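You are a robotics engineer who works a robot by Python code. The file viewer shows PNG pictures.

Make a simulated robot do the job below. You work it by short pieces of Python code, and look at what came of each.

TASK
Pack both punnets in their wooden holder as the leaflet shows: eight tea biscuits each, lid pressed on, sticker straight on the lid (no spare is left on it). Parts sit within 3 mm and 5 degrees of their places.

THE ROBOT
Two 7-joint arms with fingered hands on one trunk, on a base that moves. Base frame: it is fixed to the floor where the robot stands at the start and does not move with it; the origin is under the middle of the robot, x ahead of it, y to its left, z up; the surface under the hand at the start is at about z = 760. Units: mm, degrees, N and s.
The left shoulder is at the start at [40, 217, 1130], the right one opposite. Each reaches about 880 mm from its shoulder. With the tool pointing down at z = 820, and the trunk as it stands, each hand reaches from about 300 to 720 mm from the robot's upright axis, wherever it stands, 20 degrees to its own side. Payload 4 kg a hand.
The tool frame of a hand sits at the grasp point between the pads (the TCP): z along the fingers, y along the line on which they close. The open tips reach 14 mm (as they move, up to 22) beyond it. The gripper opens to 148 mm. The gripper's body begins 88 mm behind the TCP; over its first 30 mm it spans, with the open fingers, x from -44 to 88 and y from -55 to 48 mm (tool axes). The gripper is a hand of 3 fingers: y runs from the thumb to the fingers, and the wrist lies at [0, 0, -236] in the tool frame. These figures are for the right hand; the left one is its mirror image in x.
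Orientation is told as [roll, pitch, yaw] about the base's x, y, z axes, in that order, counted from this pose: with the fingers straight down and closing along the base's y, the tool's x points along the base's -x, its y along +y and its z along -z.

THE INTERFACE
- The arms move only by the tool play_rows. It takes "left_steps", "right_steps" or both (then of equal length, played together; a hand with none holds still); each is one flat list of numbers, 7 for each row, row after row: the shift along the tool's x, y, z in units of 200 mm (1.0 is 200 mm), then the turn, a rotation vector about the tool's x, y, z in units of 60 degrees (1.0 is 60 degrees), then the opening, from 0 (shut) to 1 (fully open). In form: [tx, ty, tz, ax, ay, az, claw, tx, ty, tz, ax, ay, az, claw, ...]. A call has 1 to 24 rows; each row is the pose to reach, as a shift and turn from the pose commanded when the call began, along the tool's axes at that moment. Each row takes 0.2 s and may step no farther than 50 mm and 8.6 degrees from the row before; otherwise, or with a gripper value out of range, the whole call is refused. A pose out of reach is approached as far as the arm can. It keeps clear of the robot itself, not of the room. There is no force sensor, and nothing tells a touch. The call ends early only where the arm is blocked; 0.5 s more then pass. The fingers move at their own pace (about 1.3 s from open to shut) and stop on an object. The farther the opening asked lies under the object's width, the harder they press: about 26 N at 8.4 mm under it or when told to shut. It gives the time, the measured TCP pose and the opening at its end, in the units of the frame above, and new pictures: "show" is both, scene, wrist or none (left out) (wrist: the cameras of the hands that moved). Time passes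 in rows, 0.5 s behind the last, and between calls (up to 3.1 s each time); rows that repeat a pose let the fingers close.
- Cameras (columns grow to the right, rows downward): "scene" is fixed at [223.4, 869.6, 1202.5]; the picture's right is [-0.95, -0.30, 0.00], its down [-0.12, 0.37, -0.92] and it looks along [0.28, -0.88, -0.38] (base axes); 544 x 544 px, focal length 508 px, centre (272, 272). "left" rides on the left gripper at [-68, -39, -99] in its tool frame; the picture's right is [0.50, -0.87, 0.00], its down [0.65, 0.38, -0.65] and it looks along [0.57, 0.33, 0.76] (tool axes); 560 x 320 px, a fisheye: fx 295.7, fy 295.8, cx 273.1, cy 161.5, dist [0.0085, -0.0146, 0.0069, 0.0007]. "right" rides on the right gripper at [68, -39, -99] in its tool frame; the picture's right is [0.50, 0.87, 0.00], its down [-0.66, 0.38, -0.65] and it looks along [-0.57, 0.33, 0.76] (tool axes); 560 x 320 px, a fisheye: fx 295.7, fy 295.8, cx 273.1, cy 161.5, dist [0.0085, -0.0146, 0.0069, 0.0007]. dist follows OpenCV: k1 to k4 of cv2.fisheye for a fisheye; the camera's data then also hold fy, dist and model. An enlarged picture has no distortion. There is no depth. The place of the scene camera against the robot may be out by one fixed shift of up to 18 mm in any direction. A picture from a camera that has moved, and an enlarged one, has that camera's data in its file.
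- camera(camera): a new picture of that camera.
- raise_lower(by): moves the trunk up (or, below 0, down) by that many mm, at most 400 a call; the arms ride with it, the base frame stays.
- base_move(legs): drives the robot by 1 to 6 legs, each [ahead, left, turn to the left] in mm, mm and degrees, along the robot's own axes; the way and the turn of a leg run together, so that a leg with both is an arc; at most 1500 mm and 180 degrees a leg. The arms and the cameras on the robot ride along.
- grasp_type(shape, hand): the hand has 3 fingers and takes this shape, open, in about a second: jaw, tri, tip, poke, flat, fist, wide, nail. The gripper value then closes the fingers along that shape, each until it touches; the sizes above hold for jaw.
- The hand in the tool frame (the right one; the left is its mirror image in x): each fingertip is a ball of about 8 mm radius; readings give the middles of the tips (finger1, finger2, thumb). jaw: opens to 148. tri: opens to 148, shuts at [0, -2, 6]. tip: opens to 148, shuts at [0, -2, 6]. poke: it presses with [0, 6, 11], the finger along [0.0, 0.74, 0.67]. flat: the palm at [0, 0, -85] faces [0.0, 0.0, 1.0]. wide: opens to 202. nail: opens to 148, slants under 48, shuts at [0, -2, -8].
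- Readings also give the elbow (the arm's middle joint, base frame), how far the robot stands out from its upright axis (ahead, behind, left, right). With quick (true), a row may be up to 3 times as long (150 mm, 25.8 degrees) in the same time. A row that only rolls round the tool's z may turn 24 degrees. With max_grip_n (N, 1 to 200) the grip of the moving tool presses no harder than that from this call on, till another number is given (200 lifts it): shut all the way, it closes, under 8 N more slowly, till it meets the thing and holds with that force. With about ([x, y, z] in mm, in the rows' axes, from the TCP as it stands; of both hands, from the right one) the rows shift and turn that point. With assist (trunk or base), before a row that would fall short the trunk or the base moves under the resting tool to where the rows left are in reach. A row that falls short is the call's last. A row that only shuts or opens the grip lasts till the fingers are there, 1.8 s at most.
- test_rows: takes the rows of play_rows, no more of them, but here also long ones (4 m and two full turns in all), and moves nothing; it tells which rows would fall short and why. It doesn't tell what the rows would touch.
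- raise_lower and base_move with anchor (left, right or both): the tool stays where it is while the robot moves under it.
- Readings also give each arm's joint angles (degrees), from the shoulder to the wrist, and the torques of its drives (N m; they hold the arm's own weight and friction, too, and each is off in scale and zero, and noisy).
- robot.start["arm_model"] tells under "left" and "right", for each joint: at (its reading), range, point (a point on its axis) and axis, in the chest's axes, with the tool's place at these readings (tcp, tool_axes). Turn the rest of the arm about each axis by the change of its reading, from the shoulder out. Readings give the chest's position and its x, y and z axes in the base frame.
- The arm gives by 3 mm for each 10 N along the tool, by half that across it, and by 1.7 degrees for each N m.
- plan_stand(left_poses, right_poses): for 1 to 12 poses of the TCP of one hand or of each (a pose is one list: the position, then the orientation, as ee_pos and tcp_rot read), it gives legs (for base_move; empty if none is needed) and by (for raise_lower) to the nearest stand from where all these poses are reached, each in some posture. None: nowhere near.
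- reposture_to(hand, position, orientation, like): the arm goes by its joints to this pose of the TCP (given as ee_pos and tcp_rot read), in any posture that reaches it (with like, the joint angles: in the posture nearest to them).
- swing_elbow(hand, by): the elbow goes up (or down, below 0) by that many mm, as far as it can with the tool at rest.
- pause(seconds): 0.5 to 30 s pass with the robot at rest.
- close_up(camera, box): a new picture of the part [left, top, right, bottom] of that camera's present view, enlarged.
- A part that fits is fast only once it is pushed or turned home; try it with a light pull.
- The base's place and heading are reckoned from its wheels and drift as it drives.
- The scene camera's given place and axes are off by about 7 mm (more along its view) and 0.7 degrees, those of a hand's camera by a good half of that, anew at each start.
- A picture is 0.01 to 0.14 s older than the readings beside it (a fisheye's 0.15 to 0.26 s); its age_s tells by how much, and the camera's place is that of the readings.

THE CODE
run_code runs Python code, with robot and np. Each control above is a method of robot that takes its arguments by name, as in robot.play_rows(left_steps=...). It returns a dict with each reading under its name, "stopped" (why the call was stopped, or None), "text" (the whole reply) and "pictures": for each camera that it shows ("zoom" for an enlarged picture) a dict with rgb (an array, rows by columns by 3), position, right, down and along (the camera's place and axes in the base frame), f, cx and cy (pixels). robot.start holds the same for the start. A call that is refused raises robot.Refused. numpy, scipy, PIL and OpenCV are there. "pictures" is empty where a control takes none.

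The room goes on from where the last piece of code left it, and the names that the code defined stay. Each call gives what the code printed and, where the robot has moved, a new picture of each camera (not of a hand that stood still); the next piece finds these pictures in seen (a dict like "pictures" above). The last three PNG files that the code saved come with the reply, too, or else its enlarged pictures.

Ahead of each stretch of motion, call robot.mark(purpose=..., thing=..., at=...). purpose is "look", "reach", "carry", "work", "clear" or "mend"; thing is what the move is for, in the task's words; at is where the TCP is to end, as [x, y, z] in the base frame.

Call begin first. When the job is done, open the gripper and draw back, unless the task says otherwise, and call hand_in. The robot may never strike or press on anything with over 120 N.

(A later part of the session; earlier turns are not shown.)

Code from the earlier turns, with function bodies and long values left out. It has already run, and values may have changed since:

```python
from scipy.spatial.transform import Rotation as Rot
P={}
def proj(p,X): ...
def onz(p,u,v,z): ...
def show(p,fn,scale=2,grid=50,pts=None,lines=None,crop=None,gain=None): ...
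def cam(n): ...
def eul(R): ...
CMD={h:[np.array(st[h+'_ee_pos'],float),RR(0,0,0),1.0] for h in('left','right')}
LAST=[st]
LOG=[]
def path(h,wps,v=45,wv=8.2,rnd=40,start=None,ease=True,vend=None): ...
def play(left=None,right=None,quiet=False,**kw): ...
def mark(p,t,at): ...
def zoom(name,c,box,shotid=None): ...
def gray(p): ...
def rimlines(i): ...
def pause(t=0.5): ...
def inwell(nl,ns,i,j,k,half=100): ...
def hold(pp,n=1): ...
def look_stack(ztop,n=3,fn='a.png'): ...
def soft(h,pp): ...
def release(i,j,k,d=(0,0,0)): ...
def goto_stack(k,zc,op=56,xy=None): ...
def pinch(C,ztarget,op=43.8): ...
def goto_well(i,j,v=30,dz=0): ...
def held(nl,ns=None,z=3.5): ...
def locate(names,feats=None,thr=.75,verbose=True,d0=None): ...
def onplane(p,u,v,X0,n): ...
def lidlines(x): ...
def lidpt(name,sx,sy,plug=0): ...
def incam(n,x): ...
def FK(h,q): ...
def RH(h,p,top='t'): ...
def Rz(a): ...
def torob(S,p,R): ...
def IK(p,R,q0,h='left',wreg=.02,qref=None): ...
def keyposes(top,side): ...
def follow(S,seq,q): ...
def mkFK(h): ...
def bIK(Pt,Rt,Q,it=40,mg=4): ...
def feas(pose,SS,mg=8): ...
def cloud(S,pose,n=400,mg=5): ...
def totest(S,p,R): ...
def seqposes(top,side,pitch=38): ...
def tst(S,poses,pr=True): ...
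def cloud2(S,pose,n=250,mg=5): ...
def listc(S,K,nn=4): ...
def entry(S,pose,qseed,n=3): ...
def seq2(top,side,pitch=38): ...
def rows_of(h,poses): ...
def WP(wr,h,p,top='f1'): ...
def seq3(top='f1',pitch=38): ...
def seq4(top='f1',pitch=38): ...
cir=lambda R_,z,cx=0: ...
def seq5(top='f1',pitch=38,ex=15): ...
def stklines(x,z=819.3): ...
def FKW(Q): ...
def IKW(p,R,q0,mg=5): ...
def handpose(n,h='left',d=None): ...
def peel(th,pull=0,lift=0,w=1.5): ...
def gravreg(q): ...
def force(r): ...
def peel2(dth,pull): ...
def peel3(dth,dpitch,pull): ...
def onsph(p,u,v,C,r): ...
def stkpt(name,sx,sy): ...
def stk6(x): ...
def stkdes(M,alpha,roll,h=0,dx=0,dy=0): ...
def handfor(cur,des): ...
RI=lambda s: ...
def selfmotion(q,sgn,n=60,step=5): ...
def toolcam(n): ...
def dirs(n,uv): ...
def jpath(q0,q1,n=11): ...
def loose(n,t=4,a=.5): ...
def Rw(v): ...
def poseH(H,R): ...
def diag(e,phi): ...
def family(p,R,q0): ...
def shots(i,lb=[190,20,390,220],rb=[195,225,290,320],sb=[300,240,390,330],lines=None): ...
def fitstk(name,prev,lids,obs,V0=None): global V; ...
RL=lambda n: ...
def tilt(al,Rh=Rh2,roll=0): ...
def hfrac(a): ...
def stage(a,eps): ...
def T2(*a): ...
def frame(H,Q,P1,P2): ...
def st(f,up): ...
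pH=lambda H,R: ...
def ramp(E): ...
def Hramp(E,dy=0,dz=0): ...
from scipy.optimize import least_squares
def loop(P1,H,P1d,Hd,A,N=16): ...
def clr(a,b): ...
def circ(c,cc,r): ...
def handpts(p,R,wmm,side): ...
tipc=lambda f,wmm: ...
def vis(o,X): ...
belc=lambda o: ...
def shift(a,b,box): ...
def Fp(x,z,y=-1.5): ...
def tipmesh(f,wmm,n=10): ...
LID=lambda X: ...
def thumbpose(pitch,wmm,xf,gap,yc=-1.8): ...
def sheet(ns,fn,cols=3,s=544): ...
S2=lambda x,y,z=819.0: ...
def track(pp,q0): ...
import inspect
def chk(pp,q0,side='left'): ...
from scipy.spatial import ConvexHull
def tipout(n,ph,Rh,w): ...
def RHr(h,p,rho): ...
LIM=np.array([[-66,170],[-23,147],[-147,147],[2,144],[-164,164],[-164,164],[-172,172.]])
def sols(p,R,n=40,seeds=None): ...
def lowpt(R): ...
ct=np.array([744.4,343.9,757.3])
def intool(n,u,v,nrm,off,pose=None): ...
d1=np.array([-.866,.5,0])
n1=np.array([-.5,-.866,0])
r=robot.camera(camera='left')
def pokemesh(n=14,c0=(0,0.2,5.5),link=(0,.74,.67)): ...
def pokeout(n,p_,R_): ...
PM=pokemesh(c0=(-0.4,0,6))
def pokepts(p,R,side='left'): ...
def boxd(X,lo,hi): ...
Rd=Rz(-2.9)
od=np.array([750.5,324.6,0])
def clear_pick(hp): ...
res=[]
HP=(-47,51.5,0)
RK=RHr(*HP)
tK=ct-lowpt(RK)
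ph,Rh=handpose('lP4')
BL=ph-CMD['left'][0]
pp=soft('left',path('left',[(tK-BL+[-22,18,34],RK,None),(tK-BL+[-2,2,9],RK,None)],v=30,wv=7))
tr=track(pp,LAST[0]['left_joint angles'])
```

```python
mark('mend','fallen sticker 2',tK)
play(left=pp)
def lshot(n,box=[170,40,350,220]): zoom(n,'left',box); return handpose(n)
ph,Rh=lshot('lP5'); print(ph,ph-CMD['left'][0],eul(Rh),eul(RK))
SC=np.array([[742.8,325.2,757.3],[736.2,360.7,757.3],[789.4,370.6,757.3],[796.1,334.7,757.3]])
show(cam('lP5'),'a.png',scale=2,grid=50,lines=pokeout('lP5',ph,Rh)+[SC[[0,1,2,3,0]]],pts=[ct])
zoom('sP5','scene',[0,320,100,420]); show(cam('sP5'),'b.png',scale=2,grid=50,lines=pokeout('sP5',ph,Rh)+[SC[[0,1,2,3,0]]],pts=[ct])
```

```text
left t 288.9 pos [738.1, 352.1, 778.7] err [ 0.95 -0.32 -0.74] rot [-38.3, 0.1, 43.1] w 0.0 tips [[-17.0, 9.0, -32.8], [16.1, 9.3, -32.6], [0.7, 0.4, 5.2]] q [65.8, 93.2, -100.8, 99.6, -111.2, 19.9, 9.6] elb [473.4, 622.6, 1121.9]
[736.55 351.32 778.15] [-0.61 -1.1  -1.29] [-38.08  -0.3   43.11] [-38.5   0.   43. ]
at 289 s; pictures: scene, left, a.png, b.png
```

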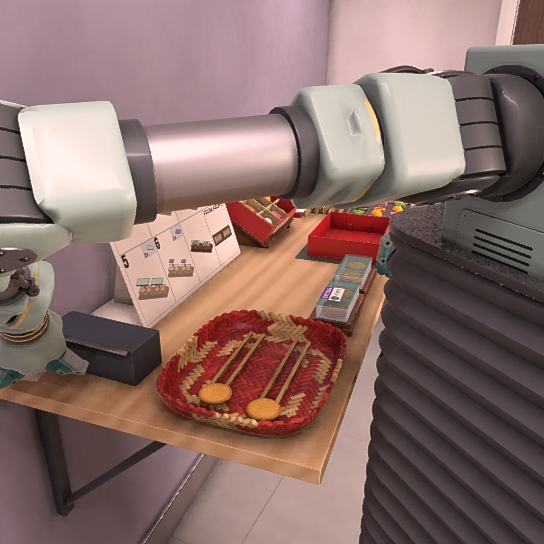

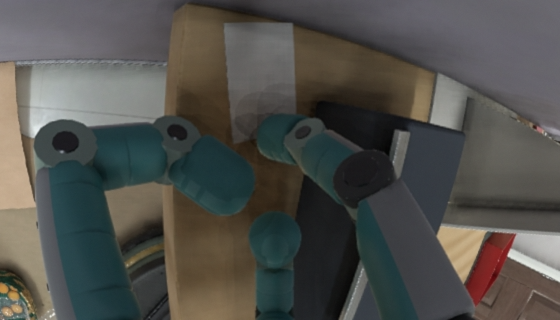

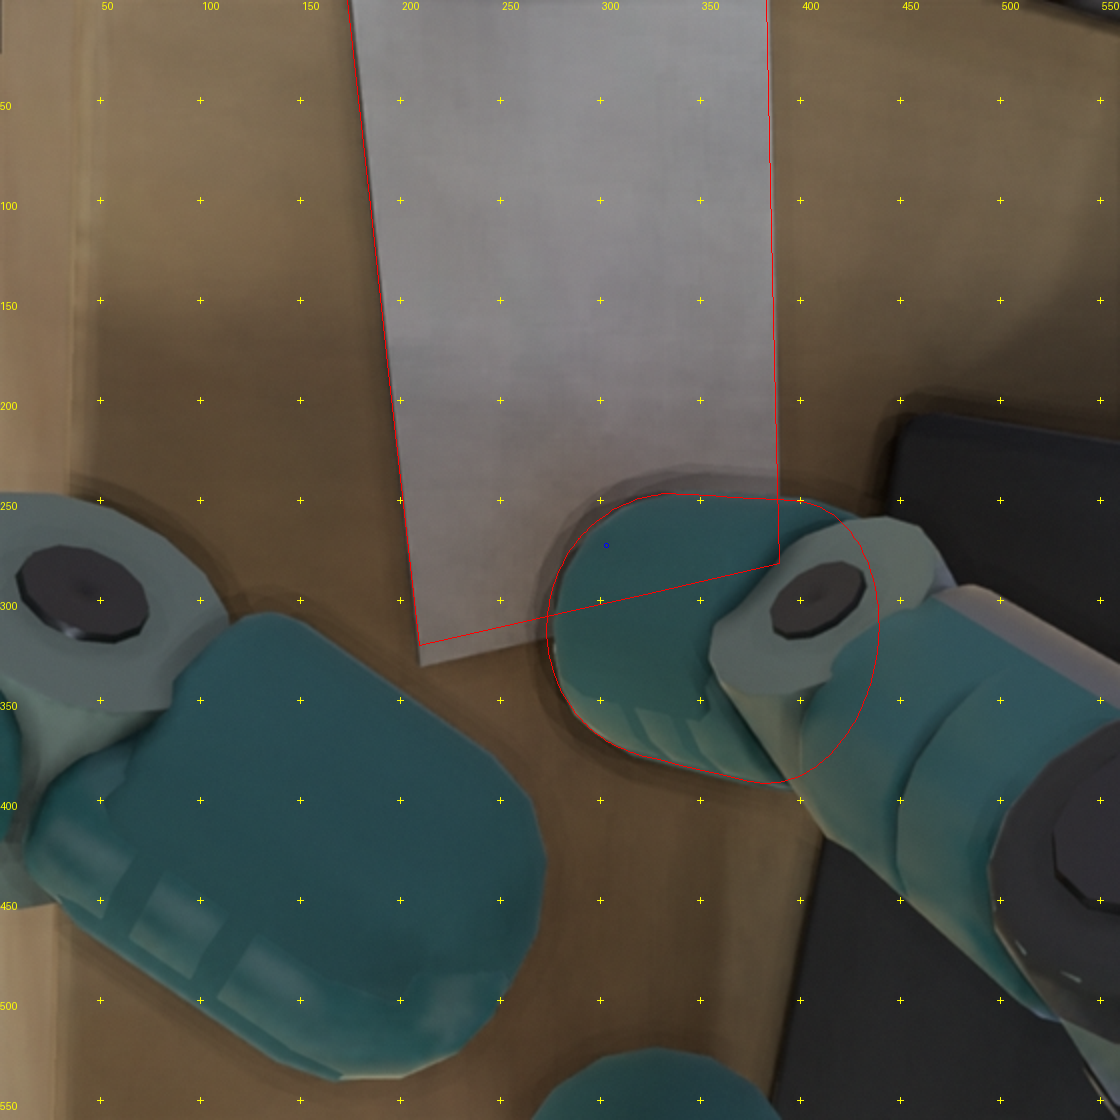

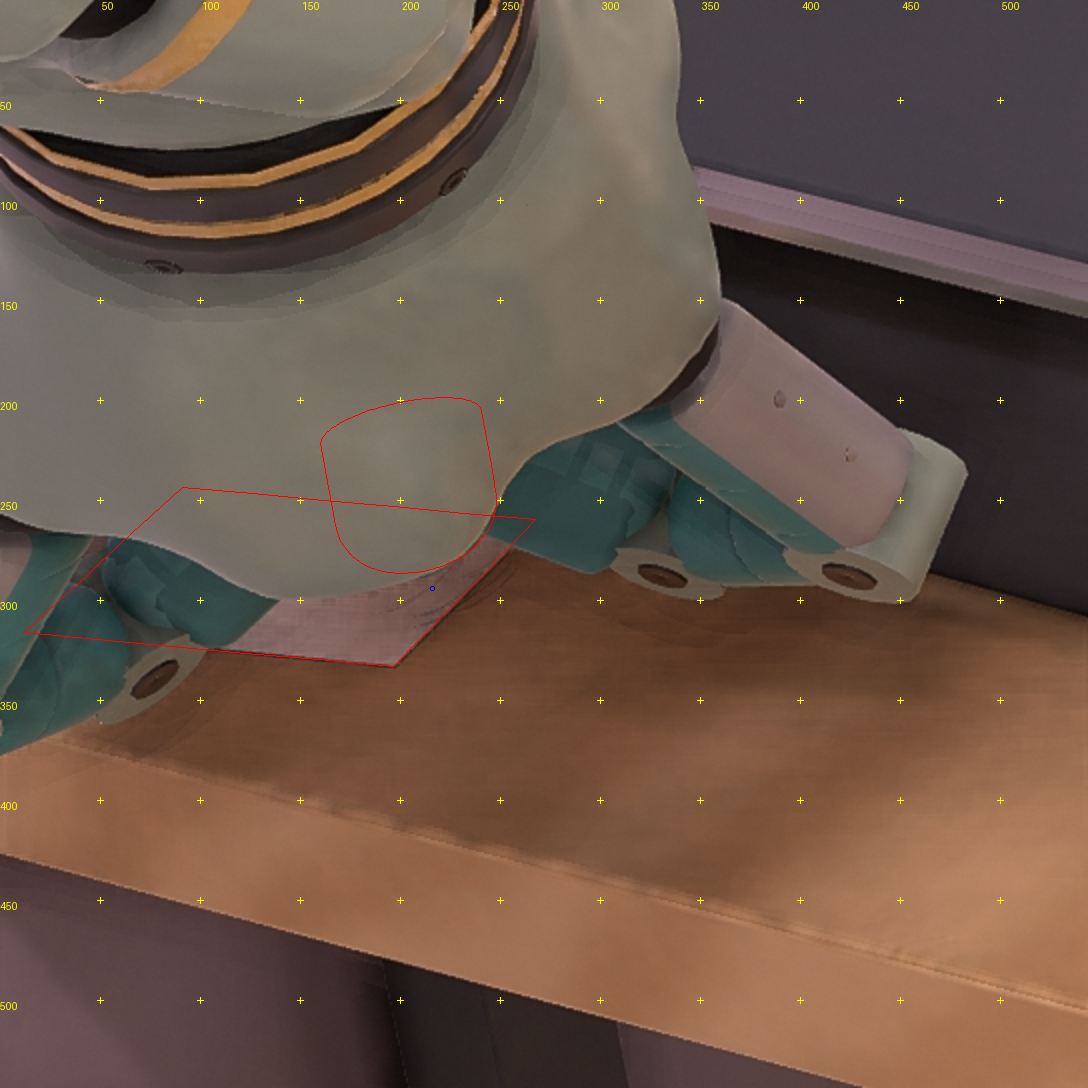

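```python
c0=CMD['left'][0].copy(); cT=c0+[0.8,-2.0,-8.0]
pp=[(cT+[0,0,dz],RK,0.0) for dz in (4,0.5,-2.5,-5,-5,-5)]
mark('mend','fallen sticker 2',cT)
r=play(left=pp); print(r['left_joint torques'])
ph,Rh=lshot('lP6'); print(ph,ph-CMD['left'][0],ph+lowpt(Rh))
show(cam('lP6'),'a.png',scale=2,grid=50,lines=pokeout('lP6',ph,Rh)+[SC[[0,1,2,3,0]]],pts=[ct])
```

```text
left t 290.1 pos [737.2, 350.8, 772.6] err [-0.75  0.38  6.16] rot [-38.9, -0.1, 43.1] w 0.0 tips [[-17.0, 9.0, -32.8], [16.1, 9.3, -32.6], [0.7, 0.4, 5.2]] q [65.0, 92.3, -101.6, 98.9, -113.7, 17.8, 13.2] elb [473.8, 616.9, 1120.6]
[1.83, 3.27, 1.49, 0.57, 0.21, 0.62, -0.04]
[735.87 350.41 771.76] [-2.08 -0.01  5.32] [741.7  344.96 758.84]
at 290 s; pictures: scene, left, a.png
```

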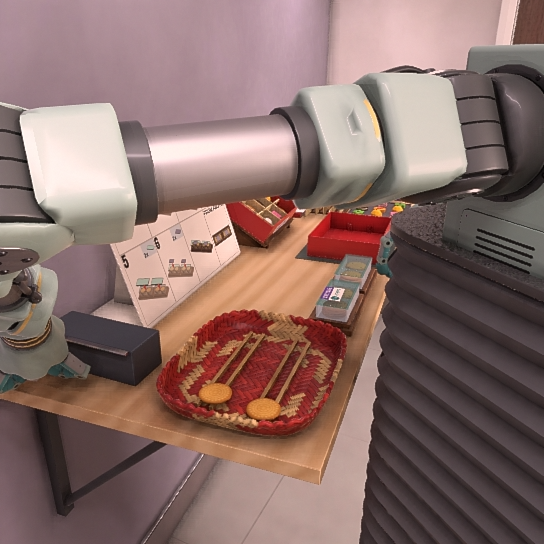

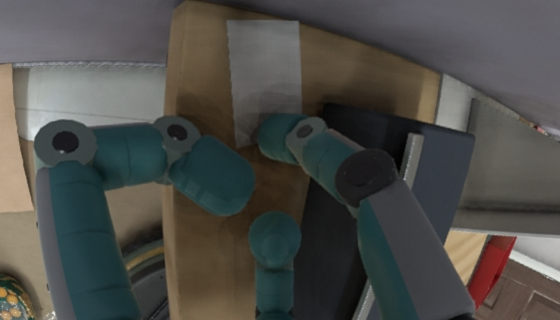

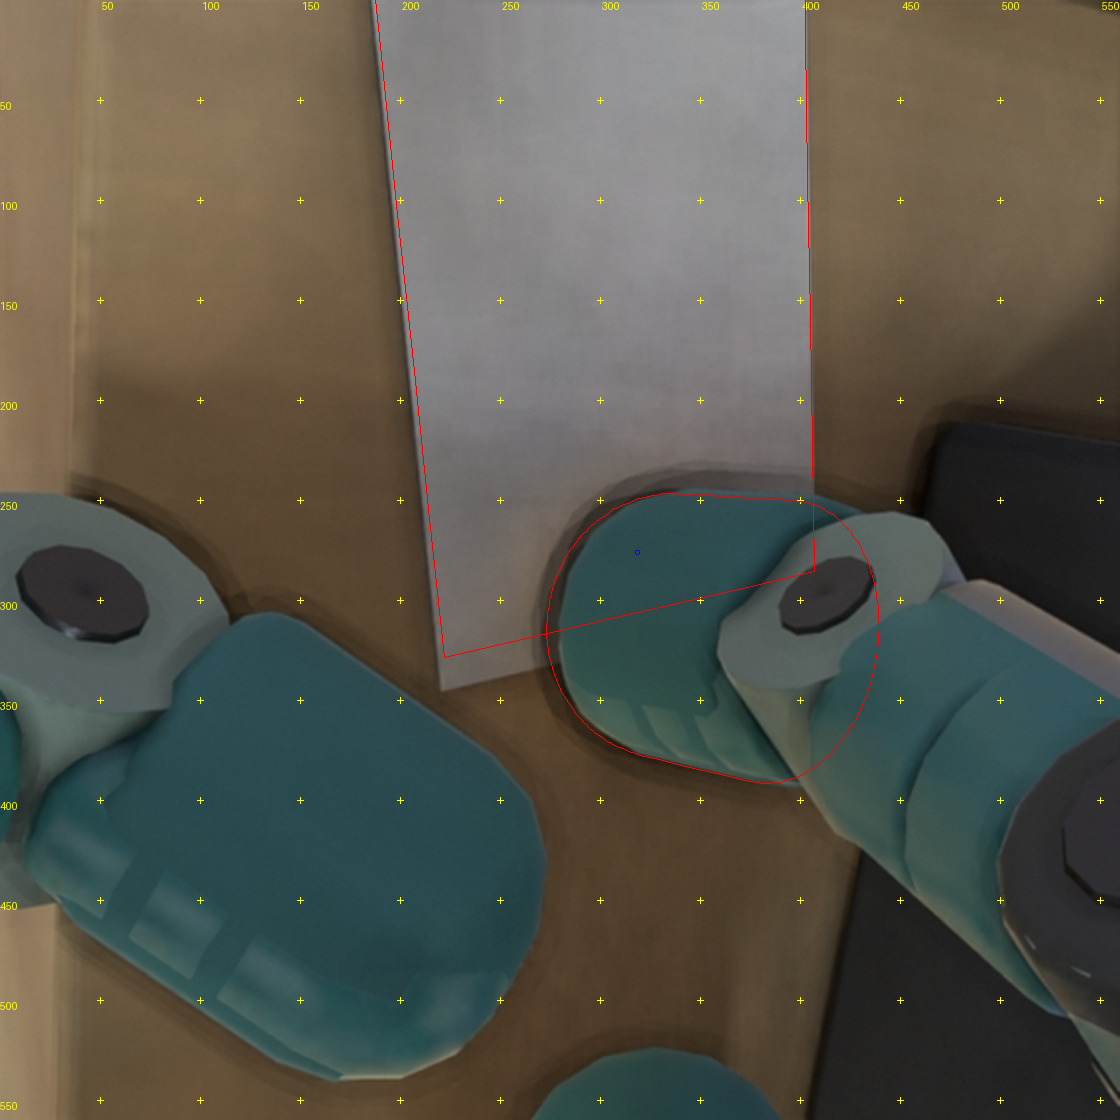

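```python
pp=[(cT+d,RK,0.0) for d in ([0,0,-1],[-0.3,0.3,3],[-1,1,7],[-2,2,12],[-3,3,18],[-3,3,18])]
mark('mend','fallen sticker 2',pp[-1][0])
r=play(left=pp)
ph,Rh=lshot('lP7',[170,10,380,220]); print(ph,ph-CMD['left'][0],ph+lowpt(Rh))
show(cam('lP7'),'a.png',scale=2,grid=50,lines=pokeout('lP7',ph,Rh)+[SC[[0,1,2,3,0]]],pts=[ct])
zoom('sP7','scene',[0,320,100,420]); show(cam('sP7'),'b.png',scale=2,grid=50)
```

```text
left t 291.6 pos [734.6, 353.3, 790.1] err [-0.35 -0.12  0.66] rot [-38.4, 0.1, 43.2] w 0.0 tips [[-17.0, 9.0, -32.8], [16.1, 9.3, -32.6], [0.7, 0.4, 5.2]] q [65.8, 94.5, -99.2, 101.1, -111.2, 21.8, 8.7] elb [465.1, 626.2, 1126.7]
[734.59 352.85 789.13] [-0.37 -0.57 -0.31] [740.4  347.07 776.15]
at 292 s; pictures: scene, left, a.png, b.png
```

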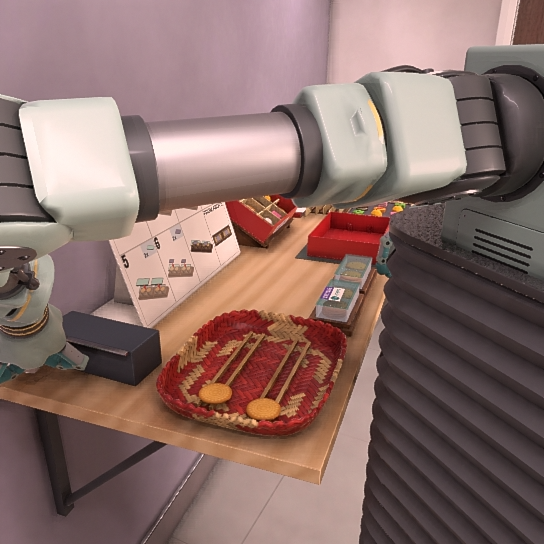

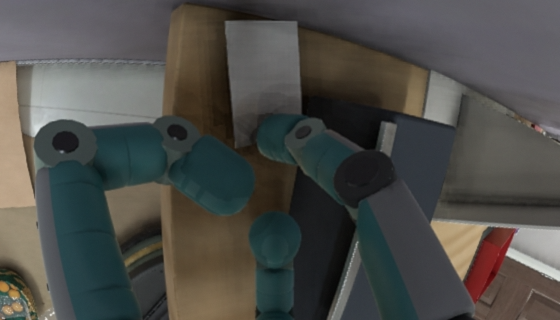

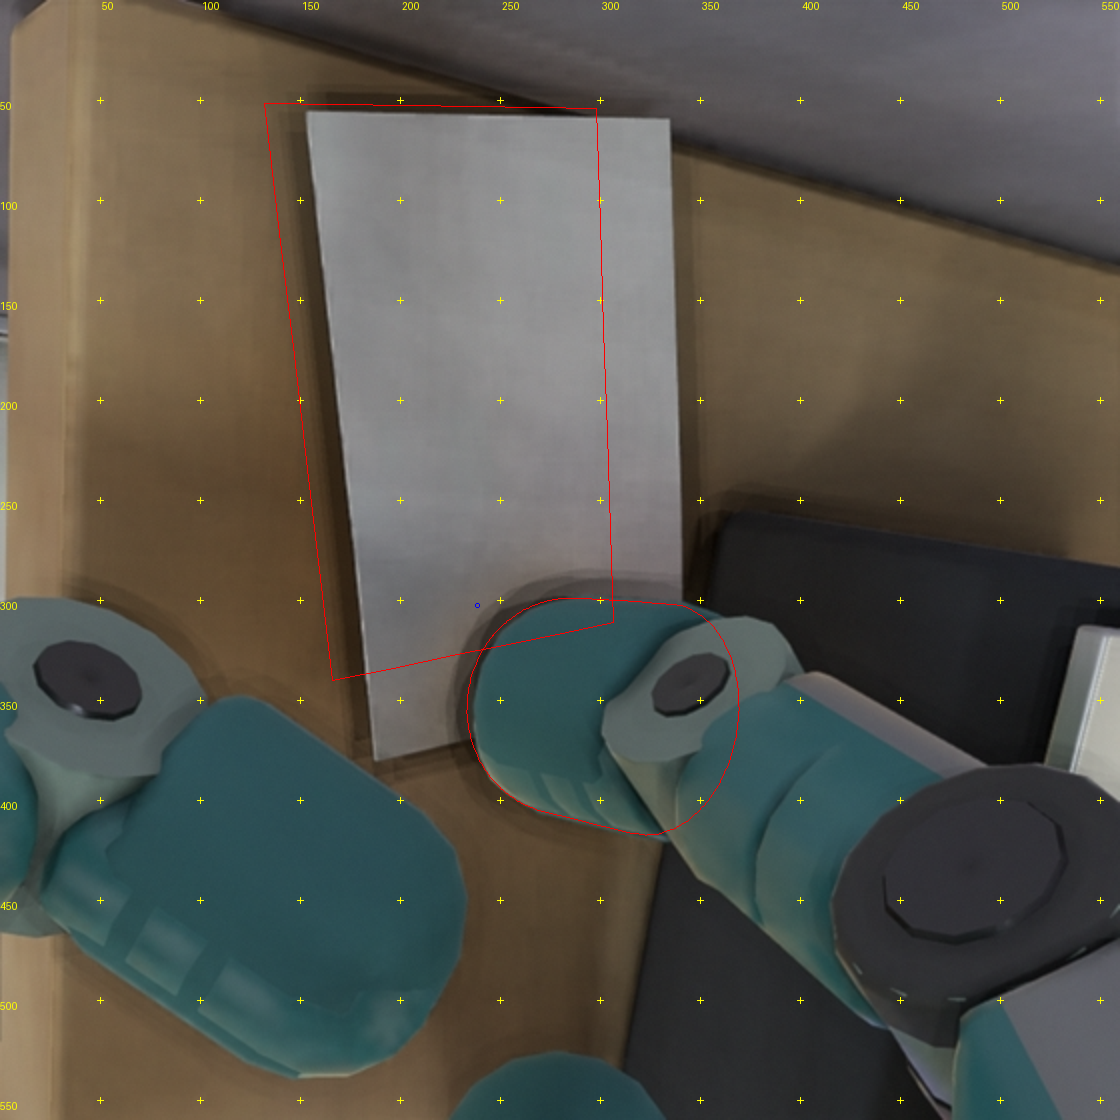

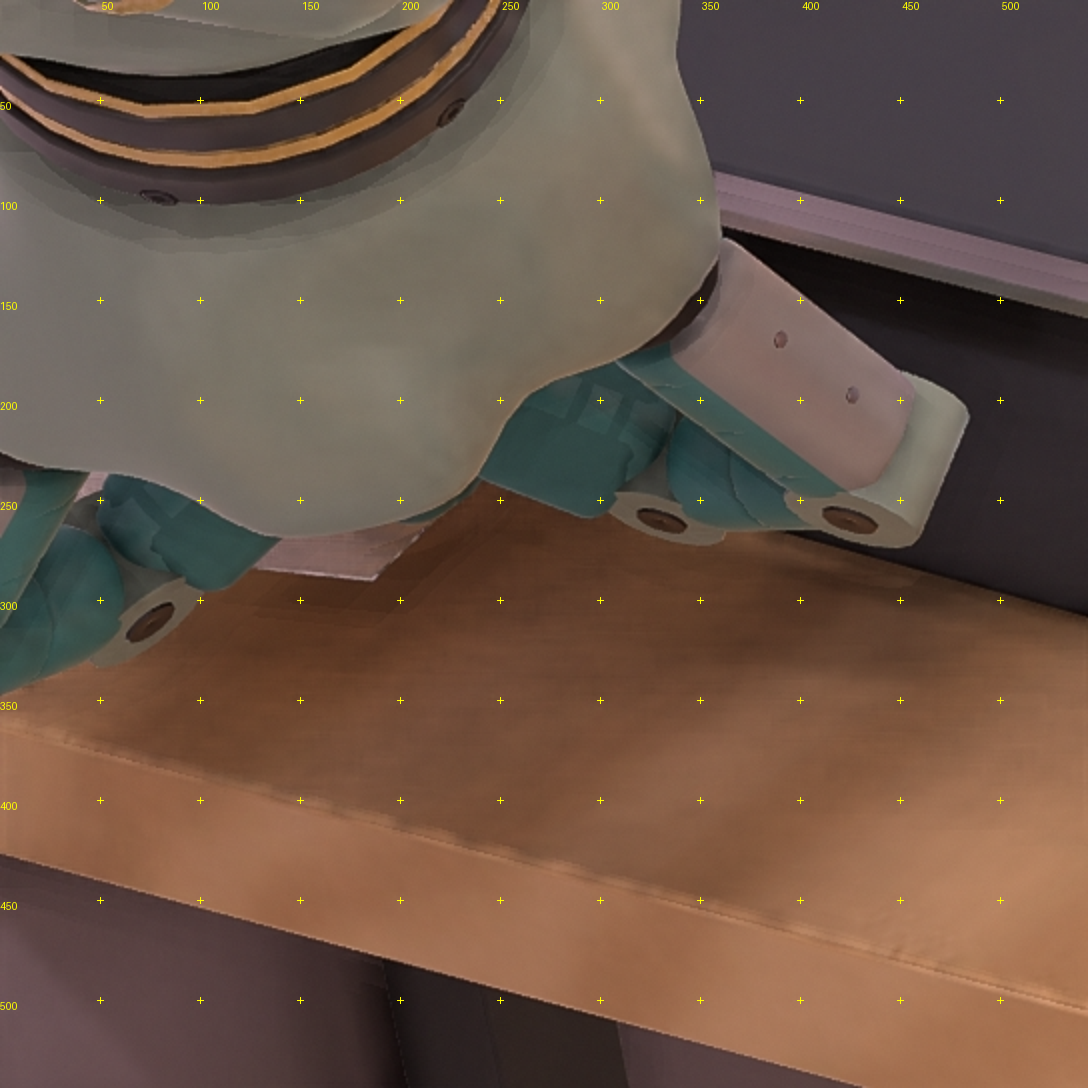

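```python
RK2=RHr(-72,51.5,0)
pp=path('left',[(CMD['left'][0]+[-22,14,40],RK,None),((620,340,890),RK2,None)],v=25,wv=5)
tr=track(pp,LAST[0]['left_joint angles'])
for a,t_ in zip(pp,tr): print(a[0].round(0),{k:round(v) for k,v in clear_pick(pokepts(a[0]+BL,a[1])).items()},t_[0].astype(int),t_[2])
mark('carry','sticker 2',pp[-1][0])
r=play(left=pp)
ph,Rh=lshot('lP8',[170,10,380,220]); print(ph,ph-CMD['left'][0],ph+lowpt(Rh))
show(cam('lP8'),'a.png',scale=2,grid=50,lines=pokeout('lP8',ph,Rh))
```

```text
[730. 357. 799.] {'wall': 18, 'lip': 11, 'disp': 21, 'table': 36} [  67   96  -98  103 -112   25    8] 0.0
[721. 362. 814.] {'wall': 26, 'lip': 16, 'disp': 26, 'table': 51} [  67   99  -97  106 -112   27    7] 0.0
[709. 363. 828.] {'wall': 36, 'lip': 22, 'disp': 32, 'table': 65} [  67  101  -95  109 -111   29    3] 0.0
[692. 361. 842.] {'wall': 48, 'lip': 24, 'disp': 33, 'table': 80} [  67  104  -93  111 -103   30   -7] 0.0
[673. 356. 856.] {'wall': 62, 'lip': 29, 'disp': 35, 'table': 93} [ 67 106 -91 114 -98  33 -16] 0.0
[656. 350. 867.] {'wall': 74, 'lip': 36, 'disp': 40, 'table': 104} [ 67 107 -90 116 -93  35 -24] 0.0
[638. 345. 878.] {'wall': 86, 'lip': 46, 'disp': 48, 'table': 115} [ 68 108 -89 118 -90  38 -31] 0.0
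[626. 342. 886.] {'wall': 95, 'lip': 53, 'disp': 54, 'table': 123} [ 69 109 -88 119 -87  40 -36] 0.0
[620. 340. 890.] {'wall': 100, 'lip': 57, 'disp': 58, 'table': 127} [ 69 110 -87 120 -86  42 -38] 0.0
left t 293.9 pos [621.0, 341.2, 890.7] err [1.  1.2 0.7] rot [-38.3, 0.3, 18.1] w 0.0 tips [[-17.0, 9.0, -32.8], [16.1, 9.3, -32.6], [-0.2, -1.1, 6.8]] q [70.2, 109.4, -88.8, 119.2, -85.1, 41.6, -39.6] elb [395.1, 676.7, 1158.9]
[619.77 339.87 889.08] [-0.23 -0.13 -0.92] [622.61 332.55 876.09]
at 294 s; pictures: scene, left, a.png
```

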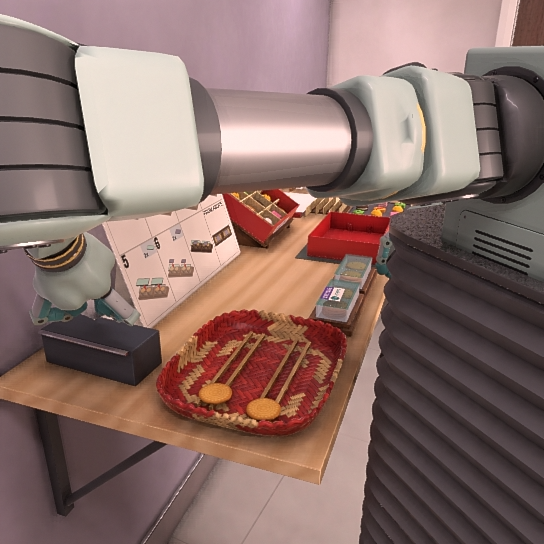

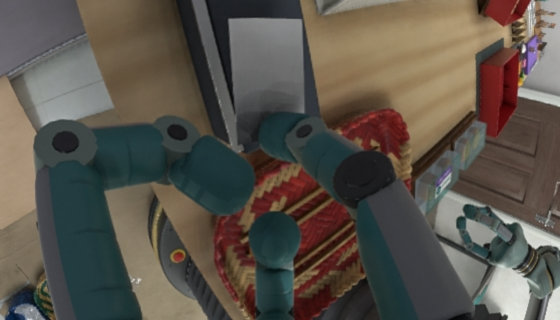

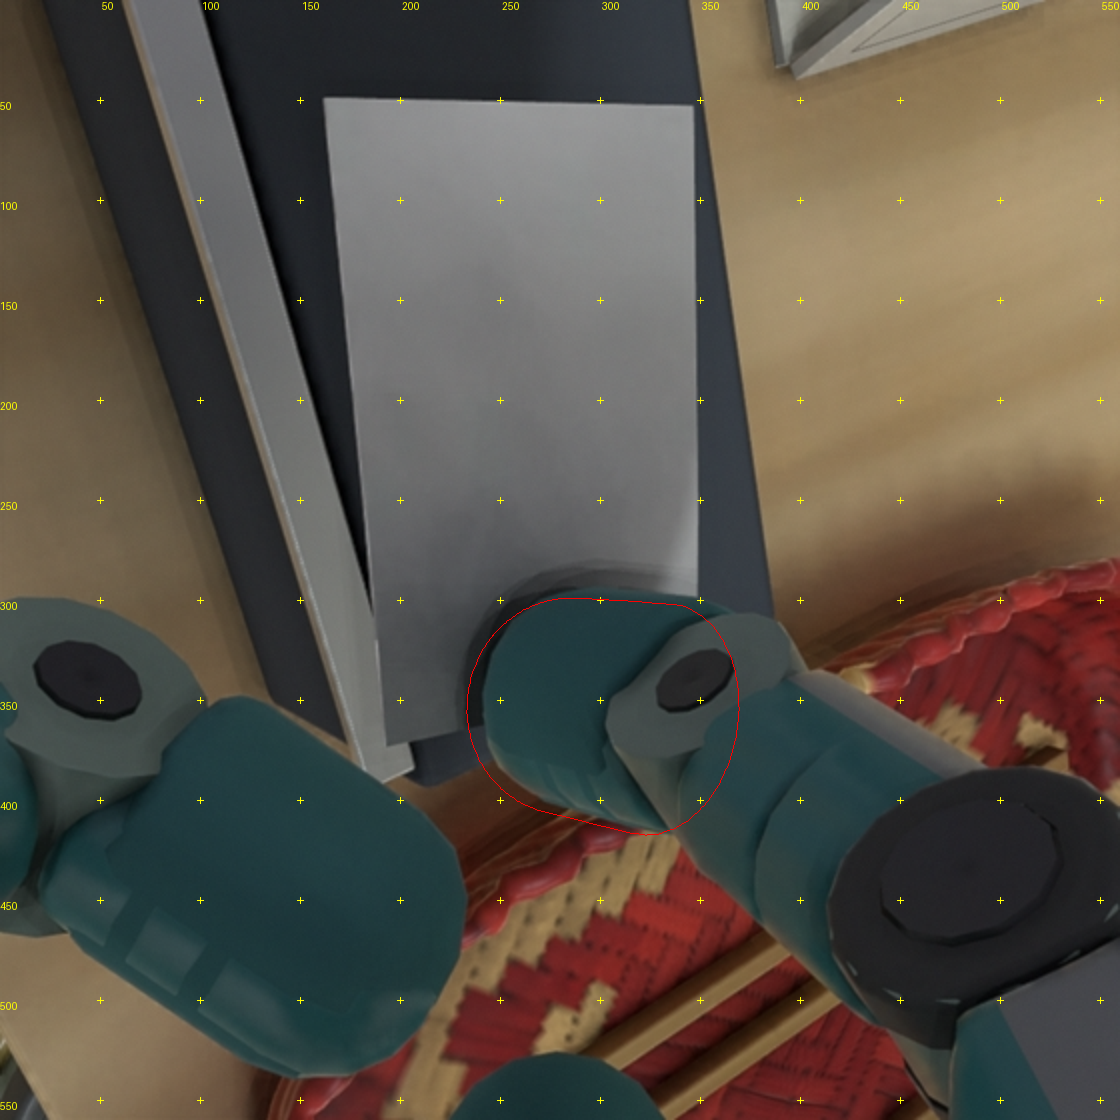

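```python
sheet(['lb3','lb4','lb5','sb3','sb5b','sb7b'],'a.png')
for r,c in LOG:
    if 170<r['t']<190: print(r['t'],round(c['left'][2]*148,1),r['left_width'],r['left_fingertips'])
print([j for j in robot.start['arm_model']['right']['range']])
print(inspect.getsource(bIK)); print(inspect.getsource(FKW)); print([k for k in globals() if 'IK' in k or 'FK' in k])
```

```text
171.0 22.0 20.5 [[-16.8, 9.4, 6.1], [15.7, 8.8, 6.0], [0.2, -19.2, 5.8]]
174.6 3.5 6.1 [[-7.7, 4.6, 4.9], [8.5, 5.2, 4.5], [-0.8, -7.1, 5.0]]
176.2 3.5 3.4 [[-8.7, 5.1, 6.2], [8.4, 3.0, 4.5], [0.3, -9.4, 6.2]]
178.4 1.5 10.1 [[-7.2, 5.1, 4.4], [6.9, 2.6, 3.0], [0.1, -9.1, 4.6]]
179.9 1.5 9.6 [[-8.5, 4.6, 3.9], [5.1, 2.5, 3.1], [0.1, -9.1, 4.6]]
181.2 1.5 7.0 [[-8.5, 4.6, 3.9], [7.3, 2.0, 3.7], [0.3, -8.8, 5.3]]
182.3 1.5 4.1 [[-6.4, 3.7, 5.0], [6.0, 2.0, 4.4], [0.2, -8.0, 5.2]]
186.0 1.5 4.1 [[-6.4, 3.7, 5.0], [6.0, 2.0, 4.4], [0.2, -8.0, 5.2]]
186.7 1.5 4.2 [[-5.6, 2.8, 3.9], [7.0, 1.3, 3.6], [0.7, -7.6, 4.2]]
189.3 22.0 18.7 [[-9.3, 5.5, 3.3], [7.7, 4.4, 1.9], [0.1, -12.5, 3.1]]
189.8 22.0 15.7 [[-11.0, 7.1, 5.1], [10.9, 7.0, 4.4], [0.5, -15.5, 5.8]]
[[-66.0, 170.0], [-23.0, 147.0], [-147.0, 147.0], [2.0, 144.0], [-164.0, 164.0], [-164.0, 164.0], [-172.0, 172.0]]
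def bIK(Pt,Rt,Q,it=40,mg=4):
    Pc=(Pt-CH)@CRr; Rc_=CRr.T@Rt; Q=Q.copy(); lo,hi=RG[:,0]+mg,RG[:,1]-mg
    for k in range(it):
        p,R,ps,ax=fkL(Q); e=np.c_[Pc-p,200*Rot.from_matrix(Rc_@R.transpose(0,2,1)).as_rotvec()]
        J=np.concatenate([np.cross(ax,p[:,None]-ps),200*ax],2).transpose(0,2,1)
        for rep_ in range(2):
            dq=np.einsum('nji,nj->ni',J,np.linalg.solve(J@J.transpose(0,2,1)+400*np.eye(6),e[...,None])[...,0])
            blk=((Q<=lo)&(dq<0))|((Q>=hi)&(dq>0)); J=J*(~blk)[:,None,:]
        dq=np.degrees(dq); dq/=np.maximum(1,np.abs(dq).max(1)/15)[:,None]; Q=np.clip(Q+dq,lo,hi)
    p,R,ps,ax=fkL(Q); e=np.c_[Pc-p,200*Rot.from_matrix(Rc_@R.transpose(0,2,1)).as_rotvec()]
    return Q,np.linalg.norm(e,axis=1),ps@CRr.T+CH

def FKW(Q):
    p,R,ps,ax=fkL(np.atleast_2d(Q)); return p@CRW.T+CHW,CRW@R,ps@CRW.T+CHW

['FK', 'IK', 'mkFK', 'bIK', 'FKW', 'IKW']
at 294 s; pictures: a.png
```

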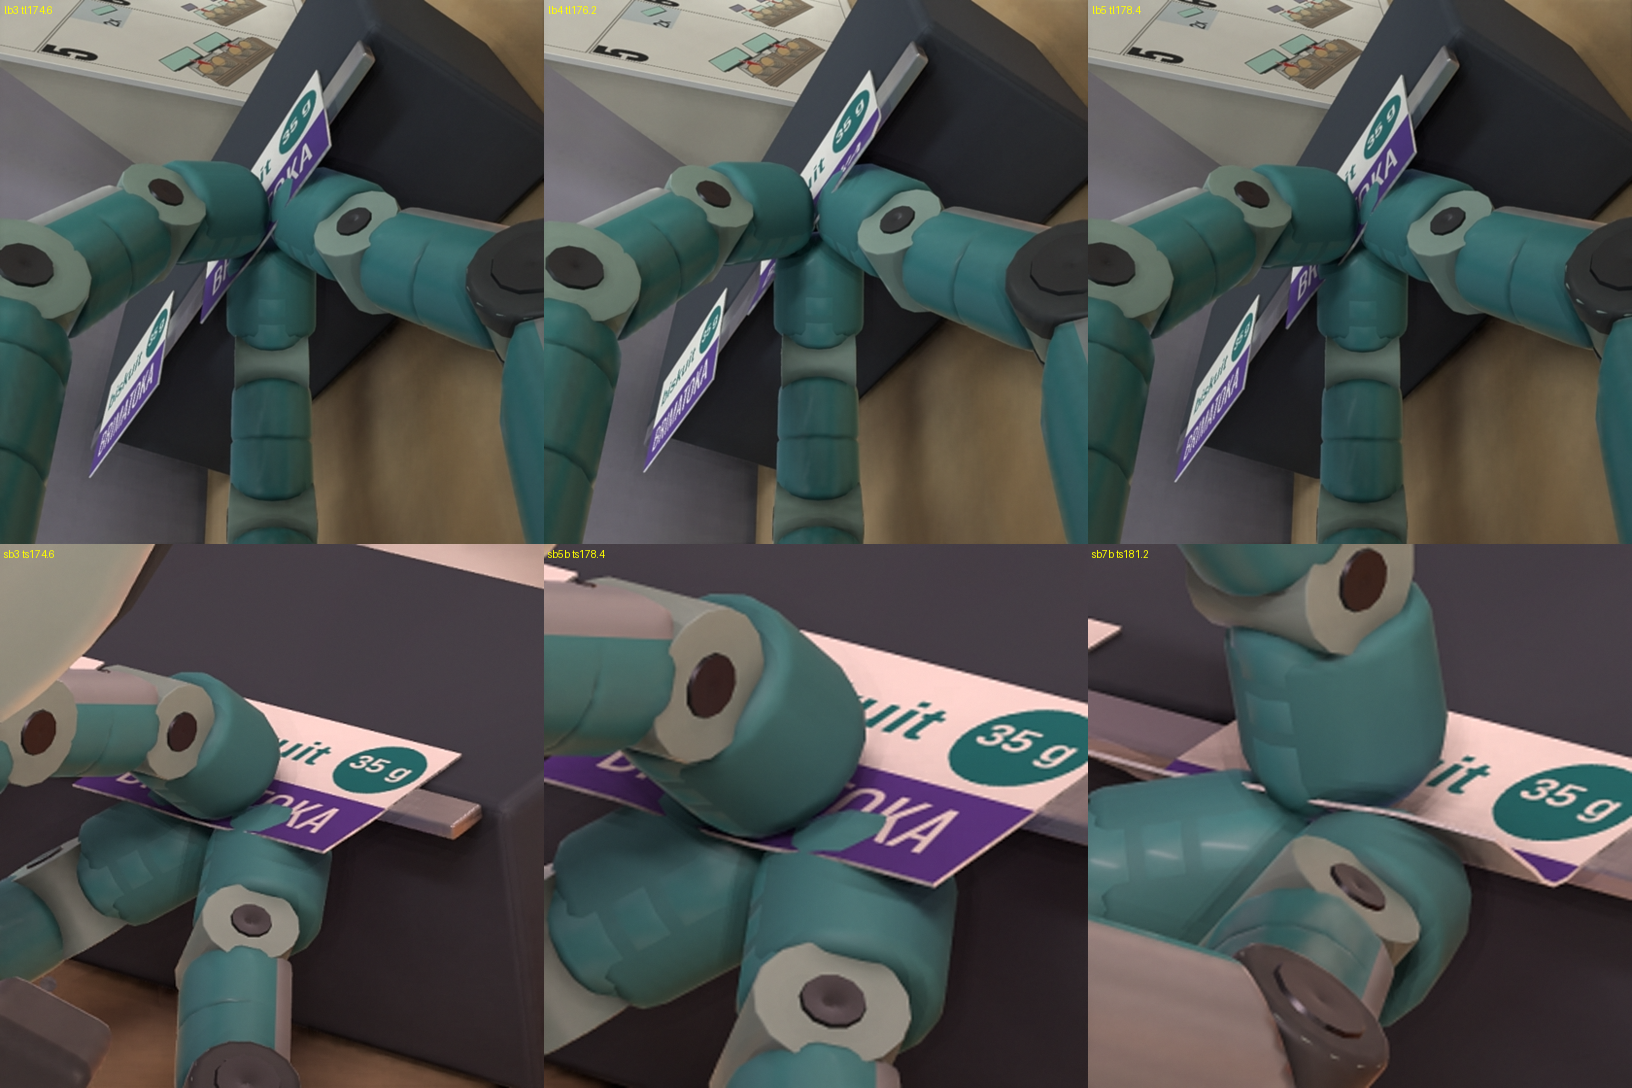

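```python
def mkarm(side):
    m=robot.start['arm_model'][side]; at=np.array(m['at']); pts=np.array(m['point']); ax=np.array(m['axis']); ax/=np.linalg.norm(ax,axis=1)[:,None]
    tcp=np.array(m['tcp']); TA=np.array(m['tool_axes']).T
    u,s_,vt=np.linalg.svd(TA); TA=u@vt
    def fk(q):
        R=np.eye(3); t=np.zeros(3); P_=[];A_=[]
        for i in range(7):
            P_.append(R@pts[i]+t); A_.append(R@ax[i]); Ri=Rot.from_rotvec(ax[i]*np.radians(q[i]-at[i])).as_matrix()
            t=t+R@(pts[i]-Ri@pts[i]); R=R@Ri
        return R@tcp+t,R@TA,np.array(P_),np.array(A_)
    return fk
FKs={s:mkarm(s) for s in('left','right')}
r=LAST[0]; CHp=np.array(r['chest position']); CHa=np.array(r['chest axes']).T
def fkw(side,q):
    p,R,P_,A_=FKs[side](q); return CHa@p+CHp,CHa@R,P_@CHa.T+CHp,A_@CHa.T
for s in('left','right'):
    p,R,P_,A_=fkw(s,r[s+'_joint angles']); print(s,p.round(1),r[s+'_ee_pos'],eul(R).round(1),r[s+'_tcp_rot'],P_[3].round(0),r[s+'_elbow'])
```

```text
left [626.9 351.  883.4] [621.0, 341.2, 890.7] [-38.9   0.8  18.1] [-38.3, 0.3, 18.1] [ 408.  691. 1155.] [395.1, 676.7, 1158.9]
right [277.3 -21.6 846.6] [271.4, -31.9, 845.5] [ 17.7 -28.5  -8.4] [18.5, -28.7, -8.9] [ -21. -288. 1059.] [-31.2, -300.4, 1049.2]
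at 294 s; pictures: none, as the robot has not moved
```

```python
OFF={'left':np.array([6,10,-4.]),'right':np.array([6,10,1.])}
def ik(side,p,R,q0,it=60,mg=4):
    q=np.array(q0,float); lo,hi=LIM[:,0]+mg,LIM[:,1]-mg; p=np.array(p)+OFF[side]
    for k in range(it):
        x,Rx,P_,A_=fkw(side,q); e=np.r_[p-x,200*Rot.from_matrix(R@Rx.T).as_rotvec()]
        if np.linalg.norm(e)<0.05: break
        J=np.c_[np.cross(A_,x-P_),200*A_].T
        for _ in range(2):
            dq=J.T@np.linalg.solve(J@J.T+400*np.eye(6),e); blk=((q<=lo)&(dq<0))|((q>=hi)&(dq>0)); J=J*(~blk)
        dq=np.degrees(dq); dq/=max(1,np.abs(dq).max()/15); q=np.clip(q+dq,lo,hi)
    return q,np.linalg.norm(e),P_-OFF[side]
def trk(side,pp,q0=None):
    q=LAST[0][side+'_joint angles'] if q0 is None else q0; out=[]
    for p_,R_,_ in pp:
        q,e,P_=ik(side,p_,R_,q); out.append((q.copy(),e,P_))
    return out
def showtrk(side,pp,q0=None,st=3):
    tr=trk(side,pp,q0)
    for i,(a,t_) in enumerate(zip(pp,tr)):
        if i%st==0 or i==len(pp)-1 or t_[1]>1: print(i,np.round(a[0]).astype(int),t_[0].round(0).astype(int),'e%.1f'%t_[1],'elb',t_[2][3].round(0).astype(int),'wr',t_[2][5].round(0).astype(int))
    return tr[-1][0]
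for rho in (0,90,180,-90):
    print('rho',rho)
    for nm,pos,R_ in [('hand',(385,-190,900),RHr(85,15,rho)),('lay',(353,-165,826),RHr(88.7,42,rho))]:
        best=set()
        for q5 in (-120,-60,0,60,120):
            for q7 in (-120,0,120):
                q,e,P_=ik('right',pos,R_,[70,40,-90,90,q5,80,q7])
                if e<.5 and q[5]>0: best.add((int(round(q[4]/10)*10),int(round(q[5]/10)*10),int(round(q[6]/10)*10),int(round(q[3]/10)*10)))
        print('  ',nm,sorted(best))
print([onz(cam('sS1l'),u/2,v/2,762).round(0) for u,v in [(87,190),(915,298)]])
print([onz(cam('sN'),u/2,v/2,760).round(0) for u,v in [(617,507),(780,528)]])
```

```text
rho 0
   hand []
   lay [(-90, 110, -140, 50), (-80, 110, -140, 50), (-70, 100, -140, 50)]
rho 90
   hand []
   lay [(-100, 110, -50, 50), (-90, 110, -50, 50), (-80, 110, -50, 50), (-70, 100, -50, 50), (-60, 100, -60, 50), (-40, 90, -60, 50), (-30, 90, -70, 50)]
rho 180
   hand []
   lay [(-100, 110, 40, 50), (-90, 110, 40, 50), (-80, 110, 40, 50), (-70, 100, 40, 50), (-50, 100, 30, 50), (-40, 100, 30, 50), (-30, 90, 20, 50)]
rho -90
   hand []
   lay [(-110, 120, 130, 50), (-90, 110, 130, 50), (-70, 100, 130, 50), (-60, 100, 120, 50), (-50, 100, 120, 50), (-30, 90, 110, 50)]
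[array([ 487., -270.,  762.]), array([ 322., -266.,  762.])]
[array([ 489., -291.,  760.]), array([ 291., -287.,  760.])]
at 294 s; pictures: none, as the robot has not moved
```

```python
ph,Rh=handpose('lP8')
Ds=np.array([.983,.182,0]); Ds/=np.linalg.norm(Ds); Ns=np.array([0,0,1.]); Ls=np.cross(Ns,Ds)
ph6,Rh6=handpose('lP6'); F0=Rh6.T@np.stack([Ds,Ls,Ns],1)     # sticker axes in the tool frame at pick-up
def fitheld(obs,p_,R_,c0,F0,sr=2.0,sp=3.0):
    def un(x): return p_+R_@(c0+x[:3]), R_@F0@Rot.from_rotvec(np.radians(x[3:])).as_matrix()
    def f(x):
        c,F=un(x); r=[]
        for n,a,b,u,v in obs: r+=list((proj(cam(n),c+F@[27*a,17.95*b,0])[0]-[u/2,v/2])/.7)
        return np.r_[r,x[:3]/sp,x[3:]/sr]
    s=least_squares(f,np.zeros(6)); print(s.x.round(2),'res',s.fun[:-6].round(1)); c,F=un(s.x); return c,F
c0t=lowpt(Rh6)@Rh6+F0[:,0]*22
cS,FS=fitheld([('lP8',1,1,324,98),('lP8',1,-1,694,106),('lP8',-1,1,387,745)],ph,Rh,c0t,F0)
cSt=Rh.T@(cS-ph); FSt=Rh.T@FS; print(cS,FS.round(3),cSt); print('finger on sticker',FS.T@(ph+lowpt(Rh)-cS))
def stkline(c,F): return [[c+F@[27*a,17.95*b,0] for a,b in[(1,1),(-1,1),(-1,-1),(1,-1),(1,1)]]]
# hand-over
for hL,pos in [(-175,(405,-45,925)),(-170,(400,-30,925)),(-160,(395,0,925))]:
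    RLh=RHr(hL,51.5,0); Fw=RLh@FSt; pL=np.array(pos)-RLh@cSt
    hR=np.degrees(np.arctan2(-Fw[1,0],-Fw[0,0])); RRh=np.stack([np.cross(-Fw[:,2],-Fw[:,0]),-Fw[:,2],-Fw[:,0]],1)
    pR=np.array(pos)+Fw[:,0]*18-RRh@[0,-1.5,6]
    print(hL,pL.round(0),'right heading',hR.round(0),pR.round(0))
    ppL=path('left',[((520,220,930),RHr(-120,51.5,0),None),(pL,RLh,None)],v=40,wv=6.5); showtrk('left',ppL,st=30)
    ppR=path('right',[((300,-90,925),RHr(hR-15,20,50),30),(pR-RRh[:,2]*30,RRh,30)]); showtrk('right',ppR,st=5)
```

```text
[-0.53 -1.87  0.52 -2.96 -0.16 -0.32] res [ 0.3  0.  -0.3 -0.2 -0.1  0.2]
[644.96 325.48 876.58] [[ 0.97  0.26  0.02]
 [-0.26  0.96  0.04]
 [-0.01 -0.05  1.  ]] [-19.41  -9.28  23.13]
finger on sticker [-23.41   1.12  -0.64]
-175 [425. -24. 937.] right heading 62.0 [394. -66. 923.]
0 [613 332 893] [ 70 109 -87 120 -86  44 -41] e0.0 elb [ 405  679 1159] wr [ 576  474 1077]
17 [425 -24 937] [  85   33  -84   85  -89  104 -112] e0.0 elb [ 568  268 1107] wr [ 571  -11 1122]
0 [273 -33 851] [  75   41  -94  139 -146   68  132] e0.0 elb [ -38 -299 1058] wr [ 149  -92 1042]
5 [285 -58 884] [  78   52 -100  135 -136   33   99] e0.0 elb [-106 -306 1081] wr [ 121 -152 1024]
10 [304 -82 915] [ 107   41 -143  118 -125  -28   89] e0.0 elb [ -44 -302 1198] wr [ 144 -232 1004]
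15 [345 -91 924] [  93   37 -131   96 -134  -56   79] e0.0 elb [  -8 -302 1133] wr [ 205 -279  953]
19 [379 -93 923] [  84   29 -122   76 -134  -77   74] e0.0 elb [  41 -284 1085] wr [ 268 -300  922]
-170 [418.  -7. 937.] right heading 67.0 [390. -52. 923.]
0 [613 332 893] [ 70 109 -87 120 -86  44 -41] e0.0 elb [ 405  679 1159] wr [ 576  474 1077]
16 [418  -7 937] [  84   38  -82   93  -89   99 -103] e0.0 elb [ 575  297 1101] wr [ 562   18 1122]
0 [273 -33 851] [  75   42  -94  139 -146   68  131] e0.0 elb [ -39 -299 1058] wr [ 149  -93 1042]
5 [285 -58 883] [  79   52 -102  133 -129   30   93] e0.0 elb [-105 -307 1085] wr [ 124 -159 1023]
10 [303 -81 914] [ 68  53 -86 115 -58  37 -19] e0.0 elb [-115 -299 1049] wr [ 155 -241 1004]
15 [343 -84 924] [ 55  40 -68  93 -51  64 -80] e0.0 elb [ -59 -273  976] wr [ 220 -283  954]
19 [379 -80 923] [  55   28  -65   73  -54   85 -115] e0.0 elb [  13 -248  954] wr [ 286 -296  922]
-160 [409.  26. 937.] right heading 77.0 [389. -23. 923.]
0 [613 332 893] [ 70 109 -87 120 -86  44 -41] e0.0 elb [ 405  679 1159] wr [ 576  474 1077]
14 [409  26 937] [ 81  46 -79 106 -89  90 -86] e0.0 elb [ 580  352 1092] wr [ 547   76 1122]
0 [273 -32 851] [  75   42  -94  139 -145   67  131] e0.0 elb [ -40 -299 1058] wr [ 149  -94 1042]
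5 [284 -56 881] [  81   52 -104  131 -118   27   85] e0.0 elb [-101 -308 1090] wr [ 131 -168 1020]
10 [300 -78 912] [ 68  51 -85 111 -57  45 -20] e0.0 elb [-103 -300 1046] wr [ 169 -251 1005]
15 [334 -74 924] [ 60  38 -73  90 -53  73 -77] e0.0 elb [ -38 -279  993] wr [ 240 -286  967]
20 [383 -53 923] [  59   21  -70   65  -57   97 -122] e0.0 elb [  57 -236  965] wr [ 329 -282  922]
at 294 s; pictures: none, as the robot has not moved
```

```python
hL=-165; pos=np.array([400,-15,925.]); RLh=RHr(hL,51.5,0); Fw=RLh@FSt; pL=pos-RLh@cSt
RRh=np.stack([np.cross(-Fw[:,2],-Fw[:,0]),-Fw[:,2],-Fw[:,0]],1); pR=pos+Fw[:,0]*18-RRh@[0,-1.5,6]
print(eul(RRh),RRh.round(2))
ppL=soft('left',path('left',[((515,215,930),RHr(-118,51.5,0),None),(pL,RLh,None)],v=36,wv=6.0))
ppR=soft('right',path('right',[((300,-65,895),RHr(62,45,85),24),(pR-RRh[:,2]*32,RRh,30)],wv=8.2))
showtrk('left',ppL,st=4); showtrk('right',ppR,st=2)
n=max(len(ppL),len(ppR)); A_=ppL+[ppL[-1]]*(n-len(ppL)); B_=ppR+[ppR[-1]]*(n-len(ppR))
print([round(clr(pokepts(a[0],a[1]),handpts(b[0],b[1],b[2]*148,'right'))) for a,b in zip(A_,B_)])
print([round((lambda h:(h[:,2]-h[:,3]).min())(handpts(b[0],b[1],b[2]*148,'right'))) for b in B_])
print([round((lambda h:(h[:,0]+h[:,3]).max())(pokepts(a[0],a[1]))) for a in A_])
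```

```text
[-90.22  -3.12 161.85] [[ 0.95 -0.05  0.31]
 [-0.31  0.02  0.95]
 [-0.05 -1.    0.  ]]
0 [613 332 893] [ 70 109 -87 120 -86  44 -41] e0.0 elb [ 405  679 1160] wr [ 575  474 1077]
4 [560 269 913] [ 71 101 -81 123 -83  58 -59] e0.0 elb [ 444  653 1145] wr [ 581  414 1097]
8 [505 193 930] [ 73  86 -75 122 -85  73 -69] e0.0 elb [ 509  586 1119] wr [ 583  317 1115]
12 [455  90 934] [ 78  62 -77 113 -88  86 -80] e0.0 elb [ 571  449 1094] wr [ 577  171 1119]
16 [417  11 937] [ 82  43 -81  99 -89  95 -95] e0.0 elb [ 579  327 1097] wr [ 558   49 1122]
18 [416   9 937] [ 82  42 -81  99 -89  95 -95] e0.0 elb [ 579  325 1096] wr [ 558   47 1122]
0 [274 -32 851] [  75   41  -94  138 -142   67  130] e0.0 elb [ -36 -300 1061] wr [ 154  -96 1044]
2 [280 -40 861] [  79   44  -96  134 -129   55  110] e0.0 elb [ -51 -305 1078] wr [ 161 -125 1046]
4 [286 -48 872] [  83   45  -99  128 -110   46   83] e0.0 elb [ -56 -307 1098] wr [ 175 -157 1049]
6 [293 -54 881] [ 84  44 -99 121 -91  47  51] e0.0 elb [ -50 -308 1105] wr [ 195 -184 1052]
8 [302 -59 890] [ 84  42 -96 113 -80  55  21] e0.0 elb [ -34 -305 1103] wr [ 223 -206 1056]
10 [313 -63 897] [ 78  44 -91 111 -75  52   2] e0.0 elb [ -50 -304 1077] wr [ 214 -222 1041]
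12 [326 -66 903] [ 70  44 -84 107 -68  52 -21] e0.0 elb [ -58 -299 1046] wr [ 214 -238 1019]
14 [341 -67 909] [ 63  42 -77 101 -62  56 -45] e0.0 elb [ -53 -288 1012] wr [ 224 -253  993]
16 [354 -67 914] [ 58  37 -71  93 -57  65 -70] e0.0 elb [ -36 -274  982] wr [ 243 -268  966]
18 [368 -68 918] [ 56  31 -67  82 -56  77 -93] e0.0 elb [  -6 -258  962] wr [ 272 -281  942]
20 [380 -68 922] [  56   25  -66   71  -57   90 -114] e0.0 elb [  28 -243  956] wr [ 302 -290  925]
22 [382 -68 923] [  56   24  -66   68  -57   92 -118] e0.0 elb [  37 -240  956] wr [ 309 -292  922]
[440, 429, 413, 393, 373, 353, 332, 310, 287, 261, 231, 199, 166, 133, 100, 76, 65, 60, 58, 56, 55, 54, 54]
[831, 835, 840, 844, 848, 852, 855, 858, 861, 861, 861, 861, 862, 863, 863, 863, 864, 866, 869, 874, 874, 872, 872]
[692, 684, 675, 665, 654, 643, 633, 633, 634, 634, 633, 631, 627, 622, 616, 611, 609, 608, 608, 608, 608, 608, 608]
at 294 s; pictures: none, as the robot has not moved
```

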